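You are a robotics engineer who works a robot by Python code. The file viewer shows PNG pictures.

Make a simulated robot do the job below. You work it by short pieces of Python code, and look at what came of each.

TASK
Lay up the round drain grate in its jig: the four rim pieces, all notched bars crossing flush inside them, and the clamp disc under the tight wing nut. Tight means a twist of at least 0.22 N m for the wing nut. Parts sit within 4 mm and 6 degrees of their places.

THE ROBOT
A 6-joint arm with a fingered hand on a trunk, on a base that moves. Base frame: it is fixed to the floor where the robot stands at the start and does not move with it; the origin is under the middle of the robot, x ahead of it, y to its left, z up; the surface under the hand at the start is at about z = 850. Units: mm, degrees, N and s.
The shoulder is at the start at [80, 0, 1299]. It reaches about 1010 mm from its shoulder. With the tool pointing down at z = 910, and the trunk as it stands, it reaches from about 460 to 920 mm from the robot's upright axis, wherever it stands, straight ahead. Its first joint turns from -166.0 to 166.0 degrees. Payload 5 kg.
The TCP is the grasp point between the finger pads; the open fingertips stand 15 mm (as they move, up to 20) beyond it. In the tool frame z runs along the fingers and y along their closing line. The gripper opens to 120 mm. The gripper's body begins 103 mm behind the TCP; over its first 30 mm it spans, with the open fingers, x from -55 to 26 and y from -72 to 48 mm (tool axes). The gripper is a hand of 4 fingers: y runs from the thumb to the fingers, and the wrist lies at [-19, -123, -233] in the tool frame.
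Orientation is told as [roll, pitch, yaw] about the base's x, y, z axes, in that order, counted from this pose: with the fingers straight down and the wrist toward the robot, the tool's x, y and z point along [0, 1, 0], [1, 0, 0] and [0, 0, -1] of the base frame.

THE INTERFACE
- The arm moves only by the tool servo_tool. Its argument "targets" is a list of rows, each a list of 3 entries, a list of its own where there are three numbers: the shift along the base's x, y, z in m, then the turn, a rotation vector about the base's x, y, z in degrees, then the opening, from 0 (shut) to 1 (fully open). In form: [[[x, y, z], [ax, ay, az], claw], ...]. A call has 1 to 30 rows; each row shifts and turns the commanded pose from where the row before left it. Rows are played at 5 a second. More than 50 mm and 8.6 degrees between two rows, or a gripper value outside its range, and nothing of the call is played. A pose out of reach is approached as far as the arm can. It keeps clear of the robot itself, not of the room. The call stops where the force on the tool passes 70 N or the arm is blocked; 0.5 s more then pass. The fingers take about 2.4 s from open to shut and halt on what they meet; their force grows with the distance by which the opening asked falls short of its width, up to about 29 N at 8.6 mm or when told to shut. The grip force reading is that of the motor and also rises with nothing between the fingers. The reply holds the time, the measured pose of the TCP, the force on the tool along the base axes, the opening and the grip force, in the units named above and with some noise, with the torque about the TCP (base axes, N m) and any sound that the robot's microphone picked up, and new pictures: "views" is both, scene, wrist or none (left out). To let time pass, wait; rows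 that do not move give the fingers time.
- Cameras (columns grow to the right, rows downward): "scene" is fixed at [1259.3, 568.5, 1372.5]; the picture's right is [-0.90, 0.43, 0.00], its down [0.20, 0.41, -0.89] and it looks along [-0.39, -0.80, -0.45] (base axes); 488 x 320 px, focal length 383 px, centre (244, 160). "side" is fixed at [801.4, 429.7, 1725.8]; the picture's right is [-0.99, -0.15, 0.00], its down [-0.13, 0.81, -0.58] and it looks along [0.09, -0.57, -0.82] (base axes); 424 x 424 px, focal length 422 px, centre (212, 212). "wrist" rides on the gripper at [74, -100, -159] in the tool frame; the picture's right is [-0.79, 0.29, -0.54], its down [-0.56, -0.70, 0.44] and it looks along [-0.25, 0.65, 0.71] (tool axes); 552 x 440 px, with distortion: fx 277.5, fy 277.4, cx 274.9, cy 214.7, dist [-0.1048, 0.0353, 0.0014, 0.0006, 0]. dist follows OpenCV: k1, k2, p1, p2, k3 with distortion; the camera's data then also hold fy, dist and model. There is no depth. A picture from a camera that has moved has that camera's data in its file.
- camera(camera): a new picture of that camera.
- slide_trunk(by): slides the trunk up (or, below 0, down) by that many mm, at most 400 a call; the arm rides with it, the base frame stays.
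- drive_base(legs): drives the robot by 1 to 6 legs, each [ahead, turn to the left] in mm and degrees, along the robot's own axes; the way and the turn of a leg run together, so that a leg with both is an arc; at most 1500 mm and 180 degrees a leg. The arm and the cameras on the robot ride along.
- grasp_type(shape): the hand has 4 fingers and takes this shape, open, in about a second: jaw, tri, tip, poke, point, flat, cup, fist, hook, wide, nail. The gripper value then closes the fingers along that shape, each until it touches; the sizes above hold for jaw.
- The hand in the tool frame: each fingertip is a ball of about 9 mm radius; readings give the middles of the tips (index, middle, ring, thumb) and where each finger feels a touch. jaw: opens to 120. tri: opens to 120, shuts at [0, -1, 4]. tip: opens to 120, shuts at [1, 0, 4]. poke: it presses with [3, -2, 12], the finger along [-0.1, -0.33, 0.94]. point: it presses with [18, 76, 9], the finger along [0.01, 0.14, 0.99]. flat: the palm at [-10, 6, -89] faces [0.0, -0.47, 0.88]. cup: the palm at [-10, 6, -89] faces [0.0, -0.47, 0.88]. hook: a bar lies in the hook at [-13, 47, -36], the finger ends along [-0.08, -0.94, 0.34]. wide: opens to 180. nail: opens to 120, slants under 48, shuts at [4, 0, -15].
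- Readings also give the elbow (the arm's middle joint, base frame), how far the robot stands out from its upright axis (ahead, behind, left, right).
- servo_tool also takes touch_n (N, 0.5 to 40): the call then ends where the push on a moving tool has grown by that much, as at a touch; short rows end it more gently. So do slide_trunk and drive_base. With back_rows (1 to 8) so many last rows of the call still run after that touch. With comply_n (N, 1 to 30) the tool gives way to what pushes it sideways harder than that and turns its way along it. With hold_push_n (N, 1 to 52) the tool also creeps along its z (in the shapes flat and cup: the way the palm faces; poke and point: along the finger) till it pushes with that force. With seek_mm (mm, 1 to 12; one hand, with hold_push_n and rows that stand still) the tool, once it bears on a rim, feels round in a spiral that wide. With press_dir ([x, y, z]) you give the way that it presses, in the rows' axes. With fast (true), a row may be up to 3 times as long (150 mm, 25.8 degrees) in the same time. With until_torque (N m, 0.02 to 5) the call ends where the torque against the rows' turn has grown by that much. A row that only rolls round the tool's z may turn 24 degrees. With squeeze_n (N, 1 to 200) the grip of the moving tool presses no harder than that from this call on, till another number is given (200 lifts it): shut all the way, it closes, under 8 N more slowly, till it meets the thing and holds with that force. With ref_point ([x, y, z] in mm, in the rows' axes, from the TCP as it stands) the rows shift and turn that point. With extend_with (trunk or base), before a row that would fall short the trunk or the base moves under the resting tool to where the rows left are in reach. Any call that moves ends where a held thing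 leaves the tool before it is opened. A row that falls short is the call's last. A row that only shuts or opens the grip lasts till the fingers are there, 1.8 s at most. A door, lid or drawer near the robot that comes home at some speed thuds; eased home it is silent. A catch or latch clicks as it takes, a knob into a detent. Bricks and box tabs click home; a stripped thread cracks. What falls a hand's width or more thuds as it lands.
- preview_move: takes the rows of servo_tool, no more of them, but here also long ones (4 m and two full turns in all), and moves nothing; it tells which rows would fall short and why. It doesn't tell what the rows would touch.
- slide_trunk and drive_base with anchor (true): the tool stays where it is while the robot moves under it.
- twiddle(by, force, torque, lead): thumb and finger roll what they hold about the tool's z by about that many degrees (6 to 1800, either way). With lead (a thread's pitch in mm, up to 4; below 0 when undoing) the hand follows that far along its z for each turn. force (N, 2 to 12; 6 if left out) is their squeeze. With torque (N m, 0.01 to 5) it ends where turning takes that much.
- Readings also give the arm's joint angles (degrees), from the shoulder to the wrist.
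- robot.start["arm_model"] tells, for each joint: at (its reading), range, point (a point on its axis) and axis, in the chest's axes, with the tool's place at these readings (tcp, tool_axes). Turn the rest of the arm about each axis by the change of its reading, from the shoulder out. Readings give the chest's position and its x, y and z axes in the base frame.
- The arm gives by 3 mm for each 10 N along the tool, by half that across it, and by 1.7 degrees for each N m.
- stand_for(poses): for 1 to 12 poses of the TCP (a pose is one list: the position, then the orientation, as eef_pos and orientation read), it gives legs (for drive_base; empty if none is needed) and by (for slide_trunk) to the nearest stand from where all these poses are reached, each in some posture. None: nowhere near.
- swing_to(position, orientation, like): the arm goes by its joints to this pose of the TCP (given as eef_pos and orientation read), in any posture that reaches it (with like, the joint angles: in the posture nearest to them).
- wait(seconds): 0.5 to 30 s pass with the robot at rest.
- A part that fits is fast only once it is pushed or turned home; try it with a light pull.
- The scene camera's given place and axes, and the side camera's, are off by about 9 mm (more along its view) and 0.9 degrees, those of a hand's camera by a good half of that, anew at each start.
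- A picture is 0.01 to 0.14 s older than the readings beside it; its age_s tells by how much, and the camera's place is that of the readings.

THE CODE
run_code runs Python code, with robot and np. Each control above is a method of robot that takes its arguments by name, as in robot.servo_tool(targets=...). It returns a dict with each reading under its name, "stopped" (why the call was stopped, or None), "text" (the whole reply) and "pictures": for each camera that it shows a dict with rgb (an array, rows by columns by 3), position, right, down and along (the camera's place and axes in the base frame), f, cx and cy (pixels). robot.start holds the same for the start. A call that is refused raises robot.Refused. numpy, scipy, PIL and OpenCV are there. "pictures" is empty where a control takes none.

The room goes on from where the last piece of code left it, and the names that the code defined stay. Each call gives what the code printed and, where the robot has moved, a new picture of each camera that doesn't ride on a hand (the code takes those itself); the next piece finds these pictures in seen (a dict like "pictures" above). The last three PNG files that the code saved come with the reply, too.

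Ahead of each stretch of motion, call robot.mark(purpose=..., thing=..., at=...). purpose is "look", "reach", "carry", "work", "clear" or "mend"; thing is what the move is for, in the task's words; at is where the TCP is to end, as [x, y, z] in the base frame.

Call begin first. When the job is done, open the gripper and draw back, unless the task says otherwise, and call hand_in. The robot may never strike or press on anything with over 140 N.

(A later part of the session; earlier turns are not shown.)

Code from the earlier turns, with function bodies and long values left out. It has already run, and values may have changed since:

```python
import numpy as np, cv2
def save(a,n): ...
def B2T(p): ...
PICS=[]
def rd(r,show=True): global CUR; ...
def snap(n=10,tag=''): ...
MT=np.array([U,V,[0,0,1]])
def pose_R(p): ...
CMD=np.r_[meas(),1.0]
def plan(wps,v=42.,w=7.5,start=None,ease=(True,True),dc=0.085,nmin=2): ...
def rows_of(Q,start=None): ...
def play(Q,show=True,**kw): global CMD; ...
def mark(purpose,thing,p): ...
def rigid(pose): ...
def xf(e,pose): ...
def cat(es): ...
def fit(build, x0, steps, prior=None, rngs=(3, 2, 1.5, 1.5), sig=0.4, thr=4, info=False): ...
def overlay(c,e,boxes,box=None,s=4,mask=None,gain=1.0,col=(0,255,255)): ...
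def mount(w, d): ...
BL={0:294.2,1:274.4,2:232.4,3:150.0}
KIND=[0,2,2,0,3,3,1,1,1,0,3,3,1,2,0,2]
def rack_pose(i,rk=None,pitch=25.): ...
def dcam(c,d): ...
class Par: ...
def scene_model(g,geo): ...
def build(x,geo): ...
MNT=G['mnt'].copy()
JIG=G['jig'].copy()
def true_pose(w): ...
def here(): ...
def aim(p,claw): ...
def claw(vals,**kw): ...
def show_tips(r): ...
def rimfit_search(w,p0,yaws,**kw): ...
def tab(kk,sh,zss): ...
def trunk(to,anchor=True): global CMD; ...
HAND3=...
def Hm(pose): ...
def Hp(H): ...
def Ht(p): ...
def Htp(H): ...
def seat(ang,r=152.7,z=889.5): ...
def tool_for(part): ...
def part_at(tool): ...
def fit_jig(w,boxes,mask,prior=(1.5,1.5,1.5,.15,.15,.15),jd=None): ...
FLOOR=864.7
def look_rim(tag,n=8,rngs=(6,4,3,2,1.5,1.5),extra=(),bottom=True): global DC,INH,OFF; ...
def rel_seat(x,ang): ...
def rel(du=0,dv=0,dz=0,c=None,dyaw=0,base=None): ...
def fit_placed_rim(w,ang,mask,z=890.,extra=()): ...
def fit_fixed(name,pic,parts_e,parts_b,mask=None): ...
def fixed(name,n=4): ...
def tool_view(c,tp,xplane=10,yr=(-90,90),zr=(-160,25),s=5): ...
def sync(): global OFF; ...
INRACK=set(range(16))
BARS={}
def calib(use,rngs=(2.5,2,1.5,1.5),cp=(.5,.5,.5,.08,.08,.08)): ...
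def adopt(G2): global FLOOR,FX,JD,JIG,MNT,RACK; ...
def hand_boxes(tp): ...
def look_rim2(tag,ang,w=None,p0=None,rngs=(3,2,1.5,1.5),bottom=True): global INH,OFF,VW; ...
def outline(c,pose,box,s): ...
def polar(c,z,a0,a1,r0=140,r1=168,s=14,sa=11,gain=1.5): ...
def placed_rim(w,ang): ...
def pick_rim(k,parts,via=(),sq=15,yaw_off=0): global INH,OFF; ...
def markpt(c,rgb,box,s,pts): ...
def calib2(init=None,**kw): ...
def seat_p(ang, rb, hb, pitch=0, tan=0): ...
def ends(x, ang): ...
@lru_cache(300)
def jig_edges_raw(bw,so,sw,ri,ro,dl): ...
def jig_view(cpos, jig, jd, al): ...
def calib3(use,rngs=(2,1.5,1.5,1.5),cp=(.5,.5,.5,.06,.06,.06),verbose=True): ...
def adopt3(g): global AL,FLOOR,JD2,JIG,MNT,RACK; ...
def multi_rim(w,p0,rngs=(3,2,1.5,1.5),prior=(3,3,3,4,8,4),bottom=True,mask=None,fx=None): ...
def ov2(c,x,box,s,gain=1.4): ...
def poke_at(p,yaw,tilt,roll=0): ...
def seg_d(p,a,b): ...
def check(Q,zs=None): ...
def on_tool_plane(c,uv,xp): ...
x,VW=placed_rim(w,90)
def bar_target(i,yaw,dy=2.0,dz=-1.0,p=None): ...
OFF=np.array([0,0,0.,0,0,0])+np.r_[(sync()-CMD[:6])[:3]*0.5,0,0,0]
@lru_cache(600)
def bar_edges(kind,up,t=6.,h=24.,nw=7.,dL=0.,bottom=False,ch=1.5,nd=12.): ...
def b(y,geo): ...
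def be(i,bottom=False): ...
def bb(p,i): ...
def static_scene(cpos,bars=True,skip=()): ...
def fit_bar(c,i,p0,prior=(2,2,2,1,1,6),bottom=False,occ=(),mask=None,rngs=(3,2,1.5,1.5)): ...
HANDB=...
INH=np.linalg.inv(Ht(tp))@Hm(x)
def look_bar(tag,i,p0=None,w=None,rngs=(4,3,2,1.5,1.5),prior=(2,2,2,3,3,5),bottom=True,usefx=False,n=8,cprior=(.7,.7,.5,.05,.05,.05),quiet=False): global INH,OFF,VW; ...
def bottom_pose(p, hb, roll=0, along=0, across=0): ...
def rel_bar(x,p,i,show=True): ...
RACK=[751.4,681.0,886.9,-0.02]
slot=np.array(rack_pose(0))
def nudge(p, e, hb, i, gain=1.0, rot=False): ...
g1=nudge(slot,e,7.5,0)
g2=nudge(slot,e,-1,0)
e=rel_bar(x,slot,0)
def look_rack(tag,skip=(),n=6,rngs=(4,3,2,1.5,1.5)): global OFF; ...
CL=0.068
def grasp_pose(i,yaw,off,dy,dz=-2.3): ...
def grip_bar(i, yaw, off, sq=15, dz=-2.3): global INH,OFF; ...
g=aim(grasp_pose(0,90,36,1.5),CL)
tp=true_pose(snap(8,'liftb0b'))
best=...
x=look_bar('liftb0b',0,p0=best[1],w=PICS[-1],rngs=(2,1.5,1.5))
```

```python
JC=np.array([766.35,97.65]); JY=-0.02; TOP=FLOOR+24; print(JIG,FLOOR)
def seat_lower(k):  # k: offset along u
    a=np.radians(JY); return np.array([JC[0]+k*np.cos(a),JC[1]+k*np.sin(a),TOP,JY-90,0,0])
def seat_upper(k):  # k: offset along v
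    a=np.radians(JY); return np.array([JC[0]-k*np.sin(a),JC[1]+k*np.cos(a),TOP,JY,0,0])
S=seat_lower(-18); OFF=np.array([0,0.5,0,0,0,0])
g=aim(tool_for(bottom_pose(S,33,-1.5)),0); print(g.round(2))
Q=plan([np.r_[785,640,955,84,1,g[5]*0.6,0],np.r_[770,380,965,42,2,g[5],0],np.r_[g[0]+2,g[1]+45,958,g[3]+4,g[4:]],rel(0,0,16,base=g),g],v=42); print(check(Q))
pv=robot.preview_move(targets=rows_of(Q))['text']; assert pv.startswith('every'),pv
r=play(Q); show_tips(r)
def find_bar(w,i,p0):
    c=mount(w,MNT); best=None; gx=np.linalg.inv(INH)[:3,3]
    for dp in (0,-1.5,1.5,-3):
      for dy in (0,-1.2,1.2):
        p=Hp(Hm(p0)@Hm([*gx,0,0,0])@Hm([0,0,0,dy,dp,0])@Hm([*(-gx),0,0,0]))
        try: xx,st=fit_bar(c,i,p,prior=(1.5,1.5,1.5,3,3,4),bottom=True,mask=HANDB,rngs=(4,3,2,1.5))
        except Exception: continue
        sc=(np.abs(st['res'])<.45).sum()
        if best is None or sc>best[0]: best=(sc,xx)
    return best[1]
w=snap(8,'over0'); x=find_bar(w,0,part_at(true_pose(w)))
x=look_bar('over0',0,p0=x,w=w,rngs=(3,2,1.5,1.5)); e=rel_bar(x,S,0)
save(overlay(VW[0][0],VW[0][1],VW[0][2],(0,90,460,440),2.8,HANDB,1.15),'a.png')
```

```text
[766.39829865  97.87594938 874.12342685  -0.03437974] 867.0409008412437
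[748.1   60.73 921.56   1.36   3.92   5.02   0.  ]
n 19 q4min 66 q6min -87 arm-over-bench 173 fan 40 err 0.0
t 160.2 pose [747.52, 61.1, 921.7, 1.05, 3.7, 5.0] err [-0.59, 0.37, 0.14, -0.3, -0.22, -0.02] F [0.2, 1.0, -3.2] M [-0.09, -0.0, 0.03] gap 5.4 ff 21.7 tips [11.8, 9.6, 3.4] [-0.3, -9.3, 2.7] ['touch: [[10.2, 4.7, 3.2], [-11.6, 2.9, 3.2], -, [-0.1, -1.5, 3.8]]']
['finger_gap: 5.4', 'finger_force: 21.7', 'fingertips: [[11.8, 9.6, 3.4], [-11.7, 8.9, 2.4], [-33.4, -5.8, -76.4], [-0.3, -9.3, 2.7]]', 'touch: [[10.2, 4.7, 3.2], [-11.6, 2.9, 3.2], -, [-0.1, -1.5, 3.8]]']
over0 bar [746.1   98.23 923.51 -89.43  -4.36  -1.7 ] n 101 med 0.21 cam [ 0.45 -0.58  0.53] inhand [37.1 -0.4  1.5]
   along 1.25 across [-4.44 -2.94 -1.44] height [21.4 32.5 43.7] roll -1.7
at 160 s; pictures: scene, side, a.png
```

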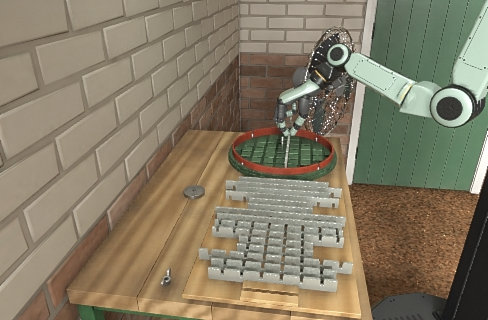

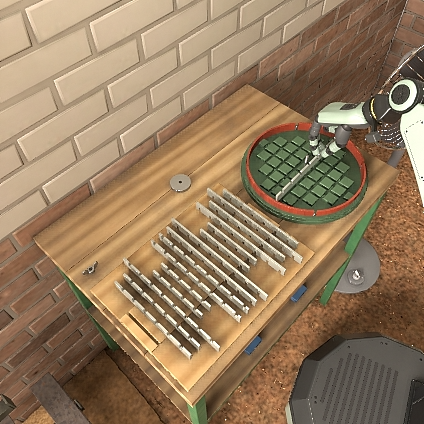

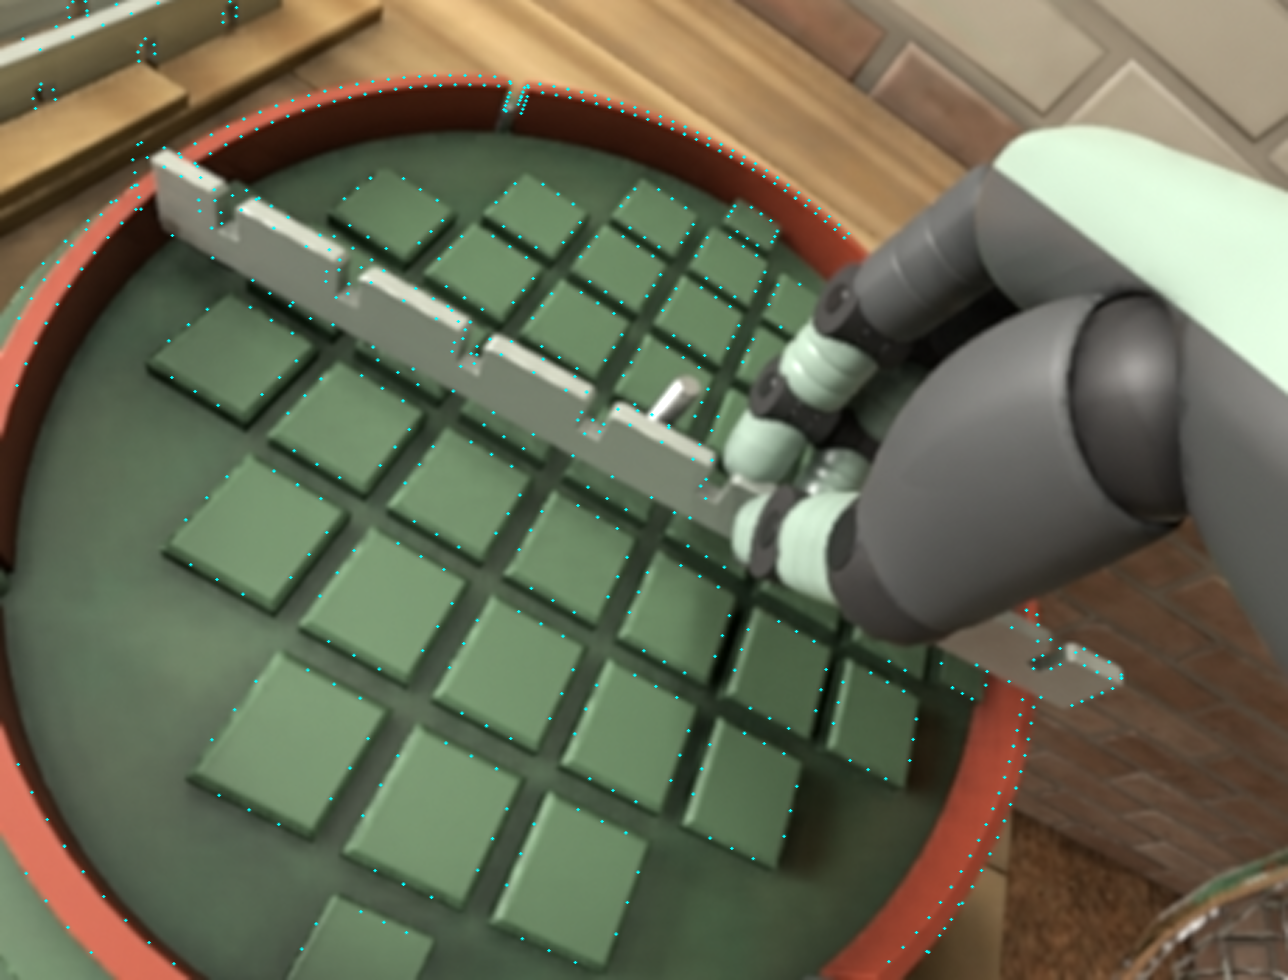

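```python
def find_bar(w,i,p0,dps=(0,-1.5,1.5,-3,3),dys=(0,-1.2,1.2),dzs=(0,)):
    c=mount(w,MNT); best=None; gx=np.linalg.inv(INH)[:3,3]
    for dp in dps:
      for dy in dys:
       for dz in dzs:
        p=Hp(Hm(p0)@Hm([gx[0],gx[1],gx[2]+dz,0,0,0])@Hm([0,0,0,dy,dp,0])@Hm([*(-gx),0,0,0]))
        try: xx,st=fit_bar(c,i,p,prior=(2,2,2,3,3,4),bottom=True,mask=HANDB,rngs=(5,3,2,1.5))
        except Exception: continue
        sc=(np.abs(st['res'])<.35).sum()
        if best is None or sc>best[0]: best=(sc,xx,st['n'])
    return best[1]
x=find_bar(w,0,x,dps=(-1,-2,-3,-4,-5),dys=(0,-1,1,2),dzs=(0,-1.5))
x=look_bar('over0',0,p0=x,w=w,rngs=(3,2,1.5,1.5)); e=rel_bar(x,S,0)
save(overlay(VW[0][0],VW[0][1],VW[0][2],(20,120,440,380),3,HANDB,1.15),'a.png')
si=fixed('side'); save(overlay(si,xf(be(0,True),x),bb(x,0),(255,125,345,215),9),'b.png')
```

```text
over0 bar [748.51  97.29 920.36 -90.11  -5.3   -2.66] n 116 med 0.25 cam [ 0.45 -0.57  0.53] inhand [35.9  1.8  4.7]
   along 2.58 across [-0.74 -0.96 -1.19] height [15.9 29.4 43. ] roll -2.7
at 160 s; pictures: a.png, b.png
```

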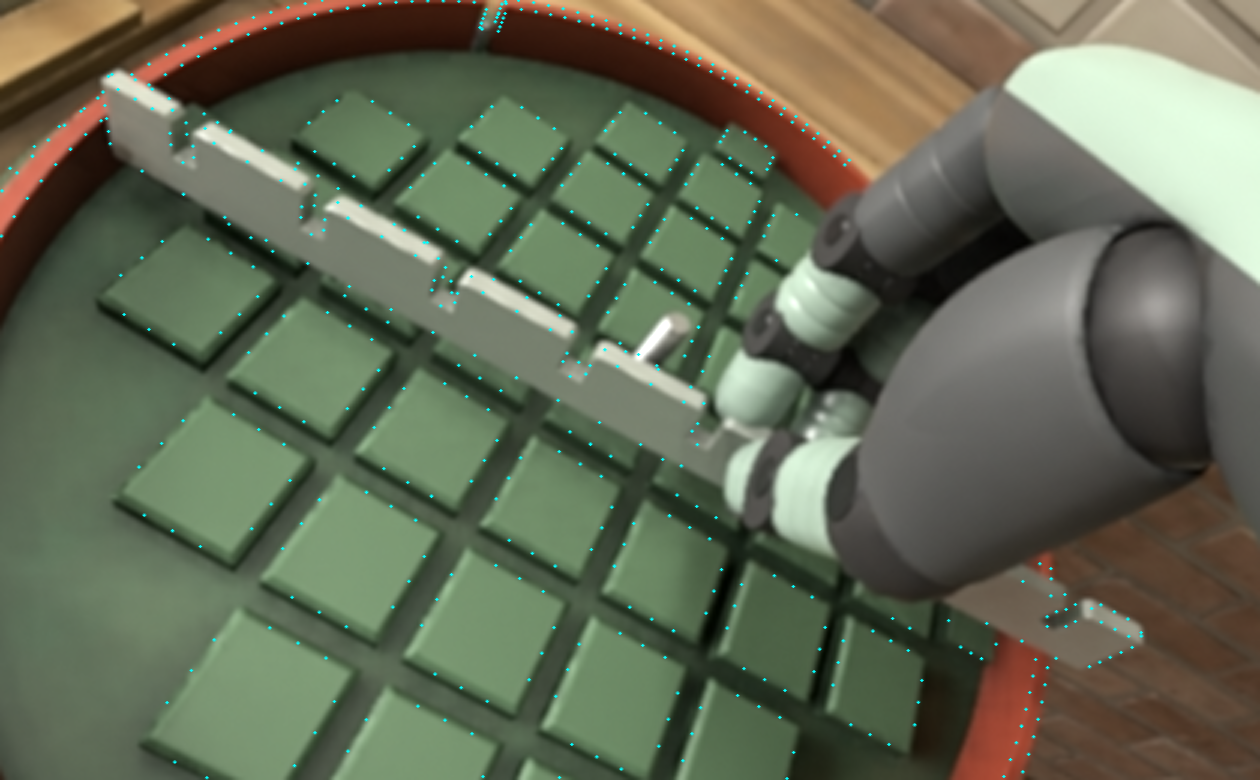

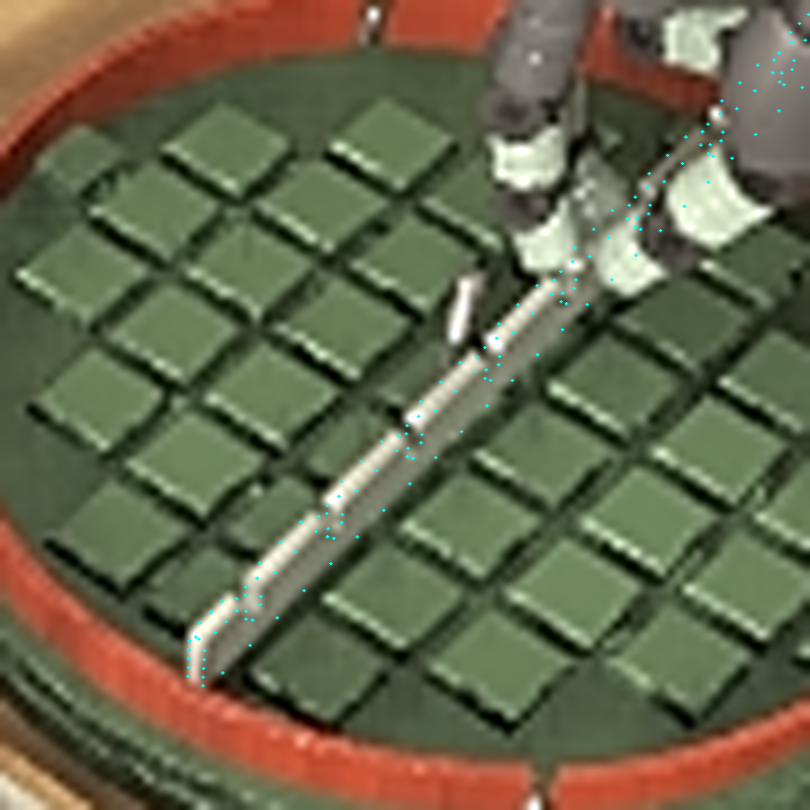

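```python
def bottom_pose(p,hb,roll=0,along=0,across=0,pitch=0):
    return Hp(Hm(p)@Hm([along,across,-24+hb,0,pitch,roll])@Hm([0,0,24,0,0,0]))
def relook(tag,i,S,search=True,bottom=True,**kw):
    w=snap(8,tag); p0=part_at(true_pose(w))
    if search: p0=find_bar(w,i,p0,**kw)
    x=look_bar(tag,i,p0=p0,w=w,rngs=(3,2,1.5,1.5),bottom=bottom); return x,rel_bar(x,S,i)
g=aim(tool_for(bottom_pose(S,26.5,-1.5,0.8,0,-1.0)),0); print((g-CMD).round(2))
r=play(plan([g],v=2.5,w=1.8,nmin=3))
x,e=relook('over0b',0,S)
```

```text
[ 0.57 -0.02 -5.57 -0.17  1.25  4.29  0.  ]
t 161.8 pose [747.74, 60.41, 916.5, 0.85, 4.8, 9.2] err [-0.92, -0.3, 0.51, -0.33, -0.36, -0.1] F [-0.1, 0.4, -2.4] M [-0.06, -0.03, 0.01] gap 4.7 ff 21.6 tips [11.8, 9.6, 3.4] [-0.3, -9.3, 2.7] ['touch: [[10.9, 3.5, 2.4], [-10.0, 2.7, 3.4], -, [0.5, -2.1, 3.3]]']
over0b bar [748.54  96.57 917.98 -88.76  -1.25  -1.47] n 118 med 0.25 cam [-0.02  0.09 -0.33] inhand [36.2  0.8  5. ]
   along 1.63 across [-3.64 -0.41  2.82] height [23.7 27.  30.2] roll -1.5
at 162 s; pictures: scene, side
```

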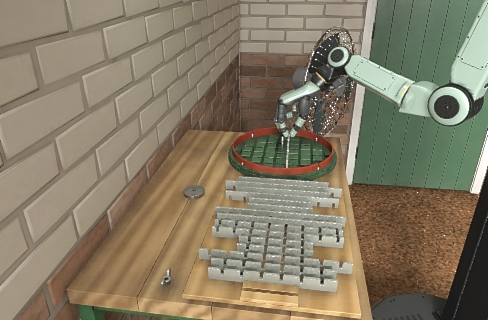

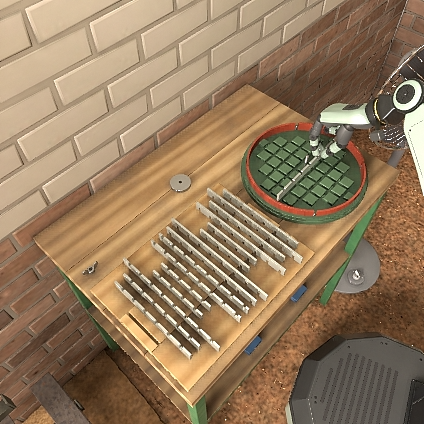

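```python
def look_bar(tag,i,p0=None,w=None,rngs=(4,3,2,1.5,1.5),prior=(2,2,2,3,3,5),bottom=True,usefx=False,n=8,cprior=(.7,.7,.5,.05,.05,.05),quiet=False):
    global INH,OFF,VW
    w=w or snap(n,tag); w['mask']=HANDB; tp=true_pose(w); c0=mount(w,MNT); es,bs=static_scene(c0['position'],skip=(i,))
    p0=part_at(tp) if p0 is None else p0; eb=be(i,bottom); fx=[]
    if usefx:
        if 'fx' not in w: w['fx']=[fixed('side',3),fixed('scene',3)]
        fx=w['fx']; ef=[static_scene(c['position'],bars=False,skip=(i,))[0] for c in fx]; hb=hand_boxes(tp)
    def b(y,geo):
        e=xf(eb,y[:6]); bx=bb(y[:6],i)+bs if geo else None
        return [(dcam(c0,y[6:12]),cat([e,es]),bx,HANDB)]+[(dcam(c,np.r_[y[12+3*k:15+3*k],0,0,0]),cat([e,ef[k]]),bx+hb if geo else None,None) for k,c in enumerate(fx)]
    y,st=fit(b,np.r_[p0,np.zeros(6+3*len(fx))],0.02,list(prior)+list(cprior)+[.4]*(3*len(fx)),rngs=rngs,thr=4)
    VW=b(y,True); x=y[:6]; w['bar']=(i,x.copy()); w['dc']=y[6:12]; tp[:3]+=y[6:9]; INH=np.linalg.inv(Ht(tp))@Hm(x); OFF=tp-CMD[:6]
    n0=len(st['M'][0][0]); nb=st['M'][0][0]<len(eb['P']); w['nb']=int(nb.sum()); w['mb']=float(np.median(np.abs(st['res'][:n0][nb]))) if nb.any() else 9
    w['resk']={int(k):round(float(np.median(np.abs(st['res'][:n0][nb][eb['k'][st['M'][0][0][nb]]==k]))),2) for k in set(eb['k'][st['M'][0][0][nb]])}
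    if not quiet: print(tag,'bar',x.round(2),'n',w['nb'],'med %.2f'%w['mb'],'cam',y[6:9].round(2),'inhand',INH[:3,3].round(1))
    return x
w=PICS[-1]
for dy,dp in ((0,0),(-1.3,0.9),(-1.3,-0.9)):
    x2=look_bar('over0b',0,p0=x+[0,0,0,dy,dp,0],w=w,rngs=(3,2,1.5,1.5,1.25),usefx=True); rel_bar(x2,S,0); print(w['resk'])
x2=look_bar('over0b',0,p0=x,w=w,rngs=(3,2,1.5,1.5,1.25),usefx=True)
e_=xf(be(0,True),x2); b_=bb(x2,0)
save(np.hstack([overlay(VW[0][0],e_,b_,(40,130,270,290),5,HANDB,1.15),overlay(VW[0][0],e_,b_,(320,290,420,370),10,HANDB,1.15)[:800,:800]]),'a.png')
save(np.hstack([overlay(VW[1][0],e_,b_,(255,125,345,215),8),overlay(VW[2][0],e_,b_,(260,115,320,175),12)]),'b.png')
```

```text
over0b bar [748.63  96.63 917.92 -88.81  -1.29  -1.56] n 118 med 0.28 cam [-0.01  0.12 -0.28] inhand [36.2  0.8  5.1]
   along 1.58 across [-3.46 -0.36  2.75] height [23.6 26.9 30.2] roll -1.6
{0: 0.25, 2: 0.2, 3: 0.3, 4: 0.29, 5: 0.33, 6: 0.39}
over0b bar [748.63  96.66 917.9  -88.83  -1.3   -1.63] n 116 med 0.27 cam [-0.01  0.12 -0.28] inhand [36.2  0.8  5.1]
   along 1.55 across [-3.44 -0.39  2.67] height [23.5 26.9 30.2] roll -1.6
{0: 0.26, 2: 0.13, 3: 0.35, 4: 0.28, 5: 0.36, 6: 0.41}
over0b bar [748.64  96.63 917.91 -88.81  -1.29  -1.56] n 118 med 0.27 cam [-0.01  0.12 -0.28] inhand [36.2  0.8  5.1]
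   along 1.58 across [-3.45 -0.35  2.74] height [23.6 26.9 30.2] roll -1.6
{0: 0.25, 2: 0.17, 3: 0.29, 4: 0.28, 5: 0.33, 6: 0.4}
over0b bar [748.63  96.63 917.92 -88.81  -1.29  -1.56] n 118 med 0.28 cam [-0.01  0.12 -0.28] inhand [36.2  0.8  5.1]
at 162 s; pictures: a.png, b.png
```

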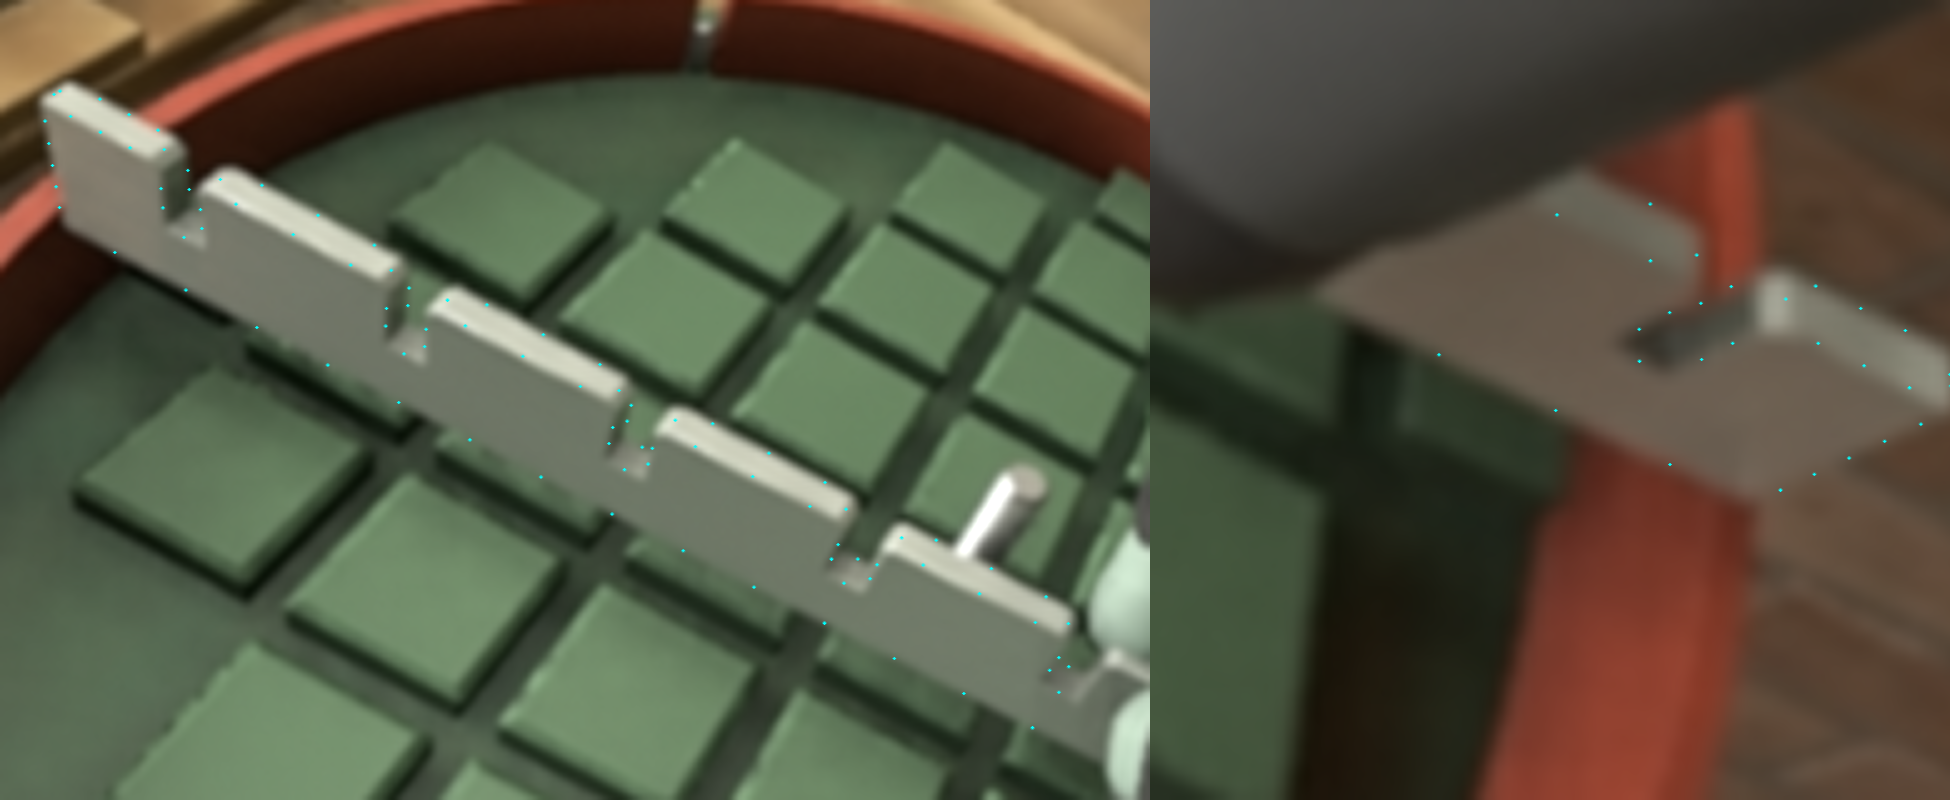

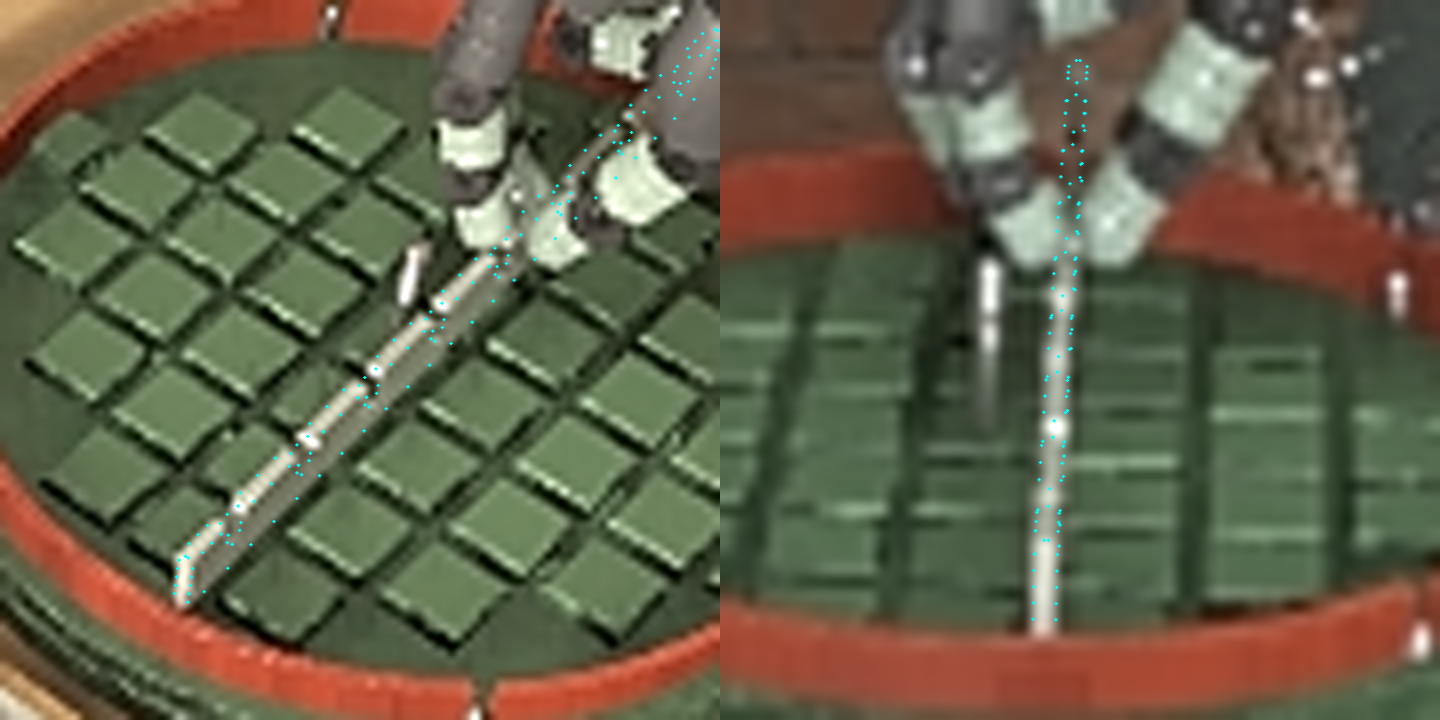

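```python
def relook(tag,i,S,search=True,bottom=True,usefx=True,**kw):
    w=snap(8,tag); p0=part_at(true_pose(w))
    if search: p0=find_bar(w,i,p0,**kw)
    x=look_bar(tag,i,p0=p0,w=w,rngs=(3,2,1.5,1.5,1.25),bottom=bottom,usefx=usefx); return x,rel_bar(x,S,i)
x=x2; e=rel_bar(x,S,0,False)
g=aim(tool_for(bottom_pose(S,23.5,e['roll'],0.5,0,e['pitch'])),0); print((g-CMD).round(2))
r=play(plan([g],v=2,w=0.8,nmin=3),show=False)
x,e=relook('over0c',0,S,dps=(0,-1,1),dys=(0,))
if abs(e['along']-0.5)<1.0 and np.abs(e['across']).max()<2.5:
    g1=aim(tool_for(bottom_pose(S,22,e['roll'],0.5,0,e['pitch'])),0); g2=aim(tool_for(bottom_pose(S,12.5,e['roll'],0.3,0,e['pitch'])),0); print((g1-CMD).round(2))
    r=play(plan([g1,g2],v=3,w=0.8,nmin=3),touch_n=3)
    x,e=relook('over0d',0,S,dps=(0,-1,1),dys=(0,))
```

```text
[-0.4   1.08 -3.39 -1.21  0.    0.    0.  ]
over0c bar [748.54  98.64 913.95 -90.07  -1.11  -1.12] n 118 med 0.25 cam [-0.28 -0.44 -0.1 ] inhand [36.4  1.   4.9]
   along -0.52 across [-0.15 -0.28 -0.41] height [20.1 22.9 25.8] roll -1.1
at 163 s; pictures: scene, side
```

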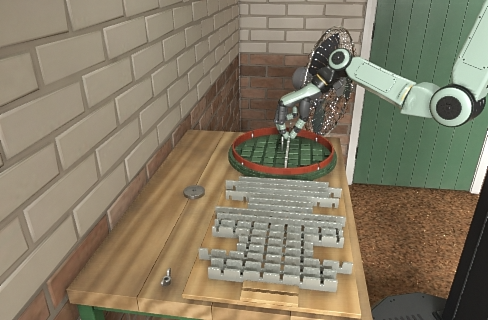

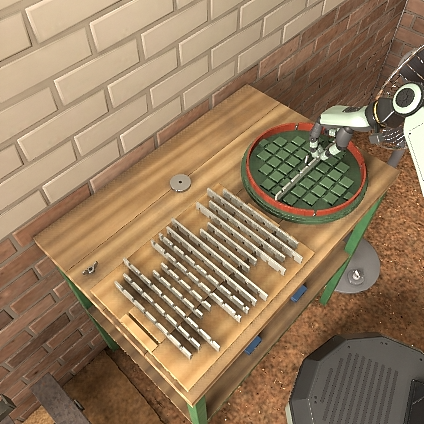

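```python
def nudge(p,e,hb,along=0.,across=0.,gain=1.0):
    Rp=rigid(p)[0]; d=Rp@np.array([(along-e['along'])*gain,(across-e['across'][1])*gain,hb-e['h'][1]]); g=rel(*d)
    if abs(e['across'][2]-e['across'][0])>0.9:
        dy=-e['yaw']; g[3]+=dy; ow=(MT@pose_R(CMD))@INH[:3,3]; g[:2]-=np.radians(dy)*np.array([-ow[1],ow[0]])
    return g
g1=nudge(S,e,19,0.2); g2=nudge(S,e,11.5,0.2)
r=play(plan([g1,g2],v=3.5,nmin=3),touch_n=3)
x,e=relook('over0d',0,S,dps=(0,-1,1),dys=(0,))
if not r['stopped'] and np.abs(e['across']).max()<1.5:
    g1=nudge(S,e,9.5,0.0); g2=nudge(S,e,-1.5,0.0)
    r=play(plan([g1,g2],v=2.5,nmin=3,ease=(False,True)),touch_n=5)
    x,e=relook('seat0',0,S,dps=(0,1,2),dys=(0,),bottom=False)
save(overlay(VW[0][0],VW[0][1],VW[0][2],(20,120,440,380),2.8,HANDB,1.15),'a.png')
```

```text
t 164.4 pose [747.23, 61.87, 901.4, 0.05, 5.3, 9.4] err [-1.31, 0.81, 0.22, 0.08, 0.14, 0.1] F [-1.2, -0.7, -2.5] M [-0.11, 0.02, -0.01] gap 4.7 ff 21.7 tips [11.8, 9.6, 3.4] [-0.3, -9.3, 2.7] ['touch: [[11.7, 3.1, 2.6], [-11.3, 2.9, 2.8], -, [-0.2, -1.6, 2.7]]']
over0d bar [748.73  97.37 903.37 -90.12  -1.29  -1.12] n 119 med 0.23 cam [ 0.62  0.28 -0.49] inhand [36.4  1.   5. ]
   along 0.82 across [ 0.16 -0.09 -0.34] height [ 9.  12.3 15.6] roll -1.1
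t 166.3 pose [747.81, 62.63, 888.1, -0.05, 5.4, 9.6] err [-0.82, 0.75, 0.76, -0.02, 0.24, 0.3] F [-0.6, -0.2, 2.6] M [-0.04, -0.0, 0.01] gap 4.8 ff 22.1 tips [11.8, 9.6, 3.4] [1.0, -8.6, 1.9] ['touch: [[11.1, 4.3, 2.8], [-11.1, 3.0, 3.0], -, [0.2, -2.1, 2.6]]']
seat0 bar [749.21  99.13 891.02 -89.97   0.23  -0.6 ] n 93 med 0.22 cam [-0.4   0.33 -0.14] inhand [36.4  0.8  3.8]
   along -1.57 across [0.47 0.61 0.74] height [ 0.6 -0.  -0.6] roll -0.6
at 166 s; pictures: scene, side, a.png
```

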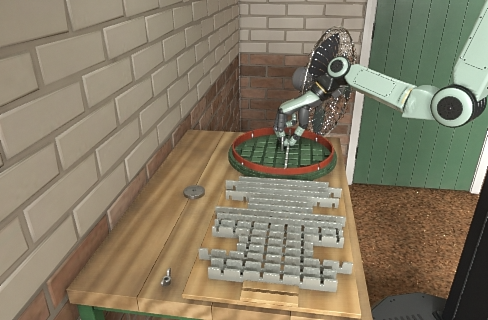

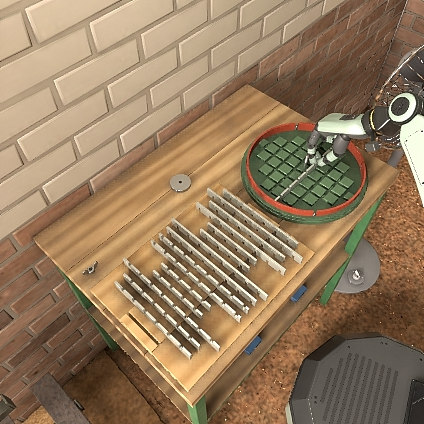

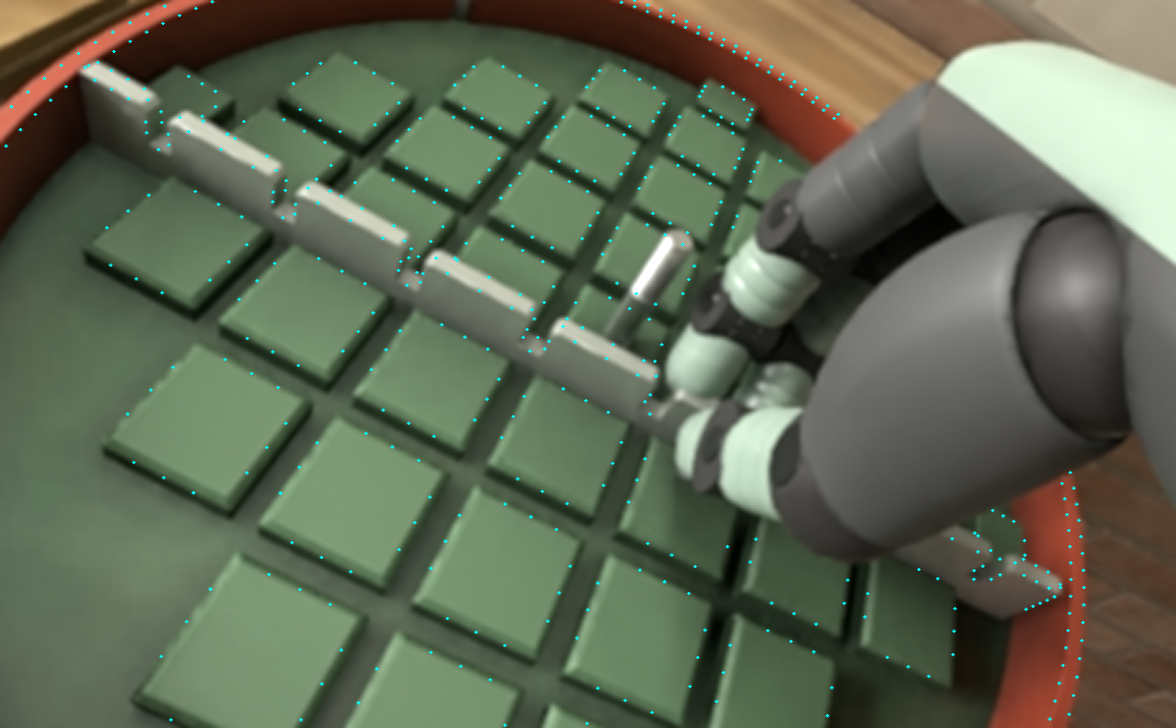

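```python
mark('work','notched bar',rel(0,-1))
r=play([rel(0,-0.5,0.4),rel(-0.2,-0.9,0.6)])
x,e=relook('seat0b',0,S,search=False,bottom=False)
```

```text
t 167.0 pose [747.76, 61.63, 889.2, 0.05, 5.4, 9.6] err [-0.67, 0.65, 1.26, 0.08, 0.24, 0.3] F [1.1, 0.7, 1.1] M [-0.04, -0.01, 0.02] gap 5.3 ff 21.4 tips [11.8, 9.6, 3.4] [1.8, -7.7, 2.3] ['touch: [[11.3, 3.9, 2.8], [-10.6, 2.9, 2.8], -, [1.1, -0.7, 3.1]]']
seat0b bar [749.05  98.55 891.02 -89.94   0.14  -0.21] n 95 med 0.23 cam [0.8  0.41 0.28] inhand [36.5  1.1  3.8]
   along -0.96 across [0.4  0.62 0.83] height [ 0.3 -0.  -0.4] roll -0.2
at 167 s; pictures: scene, side
```

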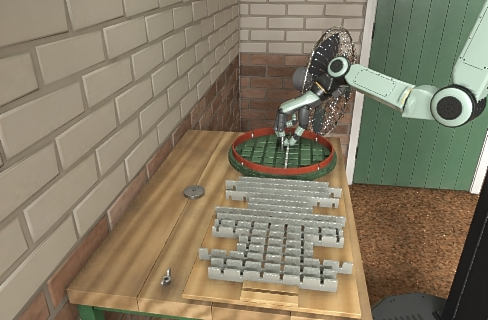

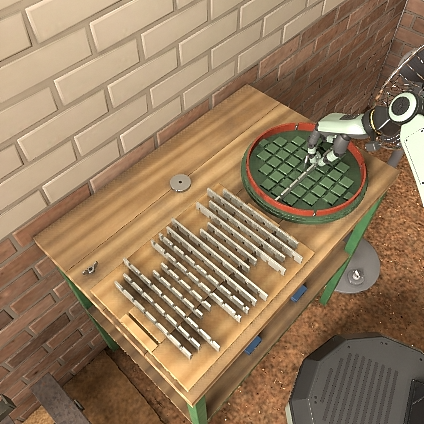

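```python
r=play([rel(0,-0.5,0.1),rel(-0.2,-0.95,0.2)],show=False)
x,e=relook('seat0c',0,S,search=False,bottom=False)
def placed_bar(tag,i,S,n=8):
    global OFF
    w=snap(n,tag); keep=INH.copy()
    x=look_bar(tag,i,p0=S,w=w,rngs=(3,2,1.5,1.5,1.25),bottom=False,usefx=True,prior=(2,2,1.5,.5,.5,2.5)); e=rel_bar(x,S,i); w['bars']=dict(BARS); return x,e
def release(S,i,lift=46,yaw=None,dv=8):
    mark('clear','notched bar',rel(0,0,lift))
    claw([0.1],show=False)
    g=rel(0,dv,lift,0.1); g[4:6]*=0.4
    if yaw is not None: g[3]=yaw
    play(plan([rel(0,0,17,0.1),g],v=22),show=False)
    x,e=placed_bar('done%d'%i,i,S); BARS[i]=x; return x,e
if abs(e['along'])<0.5:
    x,e=release(S,0,lift=56)
    save(overlay(VW[0][0],VW[0][1],VW[0][2],(20,140,440,420),2.6,HANDB,1.15),'a.png')
```

```text
seat0c bar [748.78  97.77 890.98 -90.12   0.16  -0.02] n 99 med 0.20 cam [0.89 0.29 0.28] inhand [36.4  1.1  3.8]
   along -0.18 across [0.68 0.42 0.16] height [ 0.3 -0.1 -0.5] roll -0.0
done0 bar [748.75  97.37 891.02 -90.06   0.16  -0.31] n 131 med 0.20 cam [-0.05  0.3   0.49] inhand [26.6 -0.8 55.1]
   along 0.22 across [0.37 0.27 0.17] height [ 0.4 -0.  -0.4] roll -0.3
at 171 s; pictures: scene, side, a.png
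```

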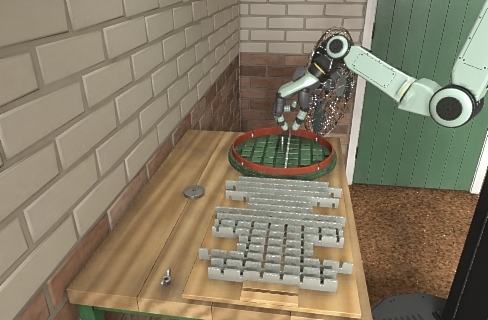

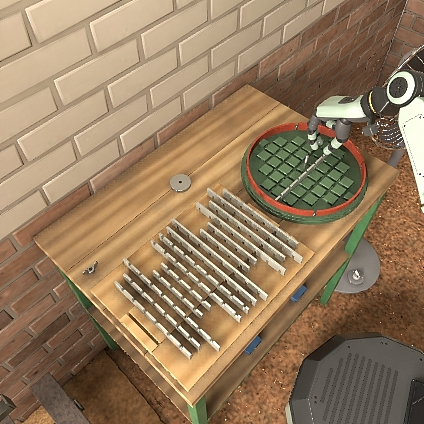

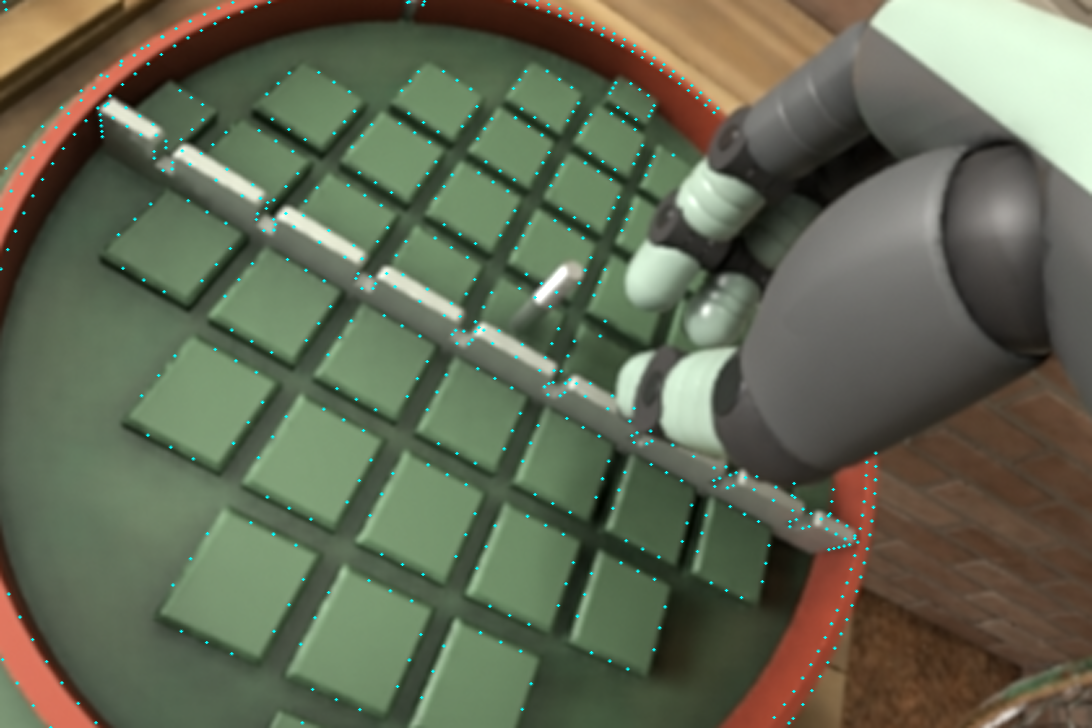

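```python
RACK[1]=680.6
HIST=[]
def go(wps,v=42,**kw):
    Q=plan(wps,v=v); s=check(Q); pv=robot.preview_move(targets=rows_of(Q[:30]))['text']
    assert pv.startswith('every'),(s,pv)
    print(s); return play(Q,show=False,**kw)
def to_rack(i,yaw,off,via):
    global OFF
    OFF=np.array(OFFR,float); g=aim(grasp_pose(i,yaw,off,2.0),CL); mark('reach','notched bar',g)
    go([np.r_[w_,CL] for w_ in via]+[rel(0,0,33,base=g),rel(0,0,19,base=g)])
OFFR=[-0.5,1.0,0,0,0,0]; OFFJ=[0,0.3,0,0,0,0]
def carry_lower(i,S,off=0,sag=0,h=31):
    global OFF,INH
    gx=np.linalg.inv(INH)[:3,3]; INH=INH@Hm([*gx,0,0,0])@Hm([0,0,0,-0.8,-sag,-1.5])@Hm([*(-gx),0,0,0])
    c0=CMD.copy(); OFF=np.array(OFFJ,float); g=aim(tool_for(bottom_pose(S,h,-1.5)),0); mark('carry','notched bar',rel(0,0,-h,base=g))
    zt=958 if abs(S[0]-JC[0])<70 else 940
    Q0=[rel(0,-0.5,1.5),rel(0,-0.8,6),rel(0,-0.8,15)]
    m=0.5*(c0+g)
    Q=np.vstack([Q0,plan([rel(0,-4,42,base=c0),np.r_[m[0],m[1]+10,zt+4,42,g[4]*.6,g[5],0],np.r_[g[0],g[1]+40,zt-2,g[3]+3,g[4:]],rel(0,0,14,base=g),g],start=Q0[-1],v=42,ease=(True,True))])
    pv=robot.preview_move(targets=rows_of(Q[:30]))['text']; assert pv.startswith('every'),pv
    print(check(Q)); r=play(Q,show=False); assert not r['stopped'],r['stopped']
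    return relook('over%d'%i,i,S,dps=(0,-1.5,1.5,-3,3),dys=(0,-1.5,1.5))
to_rack(1,90,0,[[755,330,948,40,0,0],[752,600,938,84,0,0]])
x=grip_bar(1,90,0,sq=18)
S=seat_lower(90); x,e=carry_lower(1,S)
save(overlay(VW[0][0],VW[0][1],VW[0][2],(20,120,440,420),2.4,HANDB,1.15),'a.png')
```

```text
n 18 q4min 71 q6min -88 arm-over-bench 174 fan 64 err 0.0
hover [-1.34  1.63 17.73 -0.01 -0.12 -0.11] cam [-1.12  1.81  0.7 ] 393 0.21 thumb [0.1, -13.5, 3.9]
down [ 0.63 -1.15  1.4  -0.01 -0.15 -0.05] F [-0.3 -0.7  0.3] None
t 178.2 pose [751.26, 654.43, 884.4, 89.65, -0.1, -0.1] err [-1.4, 0.32, -0.08, 0.06, -0.22, -0.21] F [-1.4, -0.7, 0.3] M [0.0, -0.04, 0.04] gap 6.8 ff 17.9 tips [10.0, 9.7, 3.9] [-0.4, -8.1, 1.8] ['mean force: [-0.3, 0.55, -0.01]', 'touch: [[10.1, 4.4, 4.1], [-12.1, 3.7, 2.6], -, [-0.2, -0.7, 2.3]]']
grip1 bar [751.44 656.27 886.72  -0.1   -0.06  -1.36] n 69 med 0.18 cam [ 0.94  0.19 -0.24] inhand [-0.1  1.5 -2.5]
n 21 q4min 68 q6min -85 arm-over-bench 161 fan 99 err 0.0
over1 bar [856.36  98.49 922.04 -89.91  -0.59  -3.81] n 82 med 0.20 cam [-0.49 -0.89  0.48] inhand [-0.3  2.  -1.7]
   along -0.63 across [-1.81 -1.58 -1.35] height [29.9 31.1 32.2] roll -3.8
at 183 s; pictures: scene, side, a.png
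```

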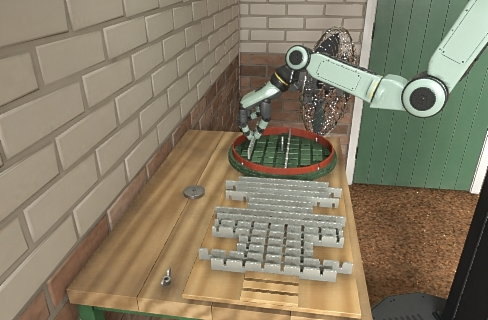

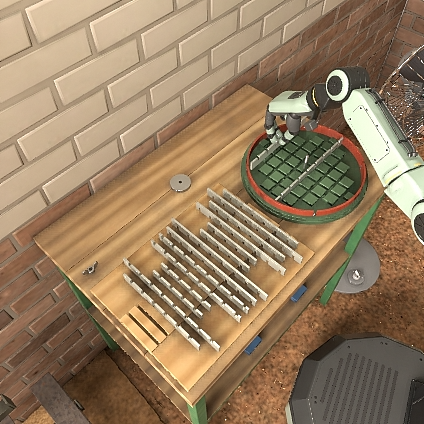

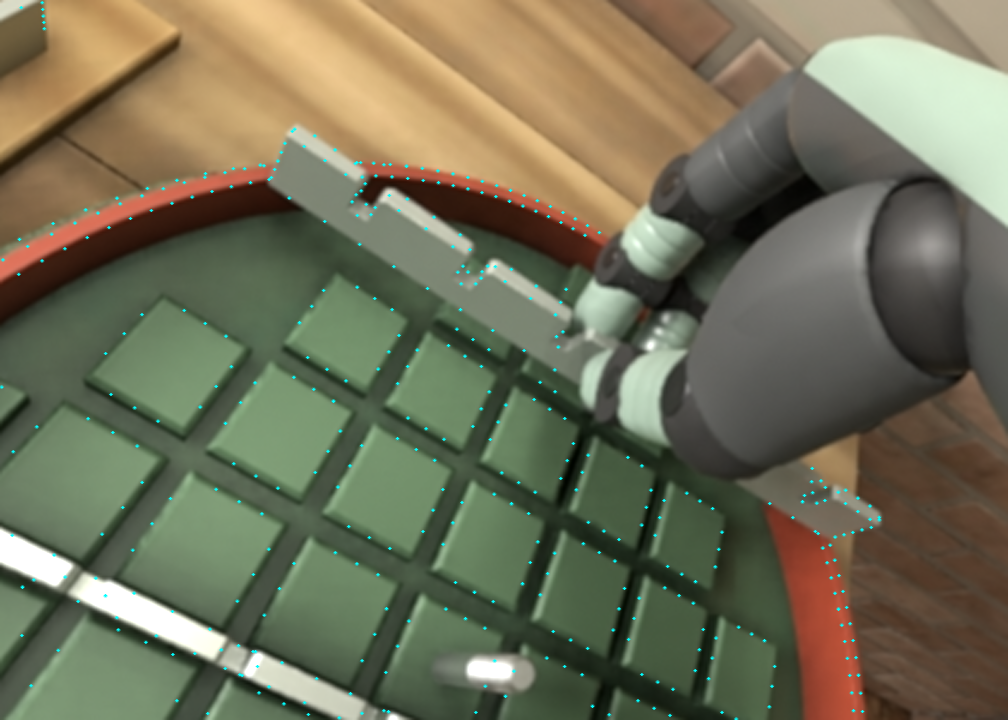

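```python
def soft(d,b=0.45): return np.sign(d)*np.maximum(np.abs(d)-b,0.35*np.abs(d))
def nudge(p,e,hb,along=0.,across=0.,b=0.45):
    Rp=rigid(p)[0]; d=Rp@np.array([soft(along-e['along'],b),soft(across-e['across'][1],b*0.5),hb-e['h'][1]]); g=rel(*d)
    if abs(e['across'][2]-e['across'][0])>0.9:
        dy=-e['yaw']; g[3]+=dy; ow=(MT@pose_R(CMD))@INH[:3,3]; g[:2]-=np.radians(dy)*np.array([-ow[1],ow[0]])
    return g
def insert_lower(i,S,e,lift=46):
    L=BL[KIND[i]]/2; inw=-np.sign(S[0]-JC[0])*(0.3 if abs(S[0]-JC[0])>60 else 0)
    ok=lambda e: abs(e['along'])<0.9 and np.abs(e['across']-inw).max()<1.3 and abs(e['roll'])<3.2 and abs(e['pitch'])<1.3
    for k in range(3):
        if ok(e): break
        if abs(e['roll'])>2.6 or abs(e['pitch'])>0.8:
            g=aim(tool_for(bottom_pose(S,26.5,np.clip(e['roll'],-1.2,1.2),0,inw,0)),0)
        else: g=nudge(S,e,25.3+abs(np.radians(e['pitch']))*L,0,inw)
        play(plan([g],v=2.5,w=1.6,nmin=2),show=False); x,e=relook('line%d'%i,i,S,dps=(0,-1,1),dys=(0,))
    assert ok(e)
    top=abs(np.radians(e['pitch']))*L
    g1=nudge(S,e,min(e['h'][1],25+top)-0.5,0,inw); g2=nudge(S,e,10+top,0,inw)
    r=play(plan([g1,g2],v=4.5,nmin=3),touch_n=3.5,show=False); x,e=relook('low%d'%i,i,S,dps=(0,-1,1),dys=(0,))
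    assert not r['stopped'] and np.abs(e['across']).max()<2.2,r['stopped']
    g1=nudge(S,e,8+top); g2=nudge(S,e,-1.0)
    r=play(plan([g1,g2],v=2.8,nmin=3,ease=(False,True)),touch_n=5,show=False); print('F',B2T(r['contact_force']).round(1),r['stopped'])
    x,e=relook('seat%d'%i,i,S,dps=(0,1,-1),dys=(0,),bottom=False)
    assert e['h'][1]<2.5 and e['h'].max()<4
    for k in range(3):
        if abs(e['along'])<0.4: break
        mark('work','notched bar',CMD); d=-e['along']*0.95; dz=0.4 if B2T(CUR['contact_force'])[2]>1 else 0
        play([rel(0,-d/2,dz),rel(0,-d,dz)],show=False); x,e=relook('slide%d'%i,i,S,search=False,bottom=False)
    return release(S,i,lift)
x,e=insert_lower(1,S,e)
save(overlay(VW[0][0],VW[0][1],VW[0][2],(0,150,440,440),2.2,HANDB,1.15),'a.png')
```

```text
line1 bar [856.58  96.96 917.19 -89.74   0.26  -0.99] n 82 med 0.23 cam [0.6  0.41 0.06] inhand [-0.3  1.9 -1.9]
   along 0.55 across [-0.76 -0.18  0.39] height [26.7 26.1 25.6] roll -1.0
low1 bar [855.69  97.57 902.28 -90.16   0.46  -1.15] n 81 med 0.21 cam [-0.23  0.74 -0.64] inhand [-0.1  1.5 -2.4]
   along -0.14 across [-0.86 -1.14 -1.42] height [12.2 11.2 10.3] roll -1.1
F [-0.6 -0.  -1. ] None
seat1 bar [857.25  97.41 891.6  -90.03   0.13  -0.52] n 69 med 0.18 cam [ 0.56  1.01 -0.21] inhand [-0.1  1.4 -2.7]
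   along 0.15 across [0.69 0.68 0.67] height [0.8 0.6 0.3] roll -0.5
done1 bar [856.58  97.35 891.79 -89.87   0.23  -0.73] n 88 med 0.23 cam [ 0.38 -0.58 -0.37] inhand [-6.9 -0.7 40.8]
   along 0.17 across [-0.37 -0.07  0.23] height [1.2 0.8 0.3] roll -0.7
at 190 s; pictures: scene, side, a.png
```

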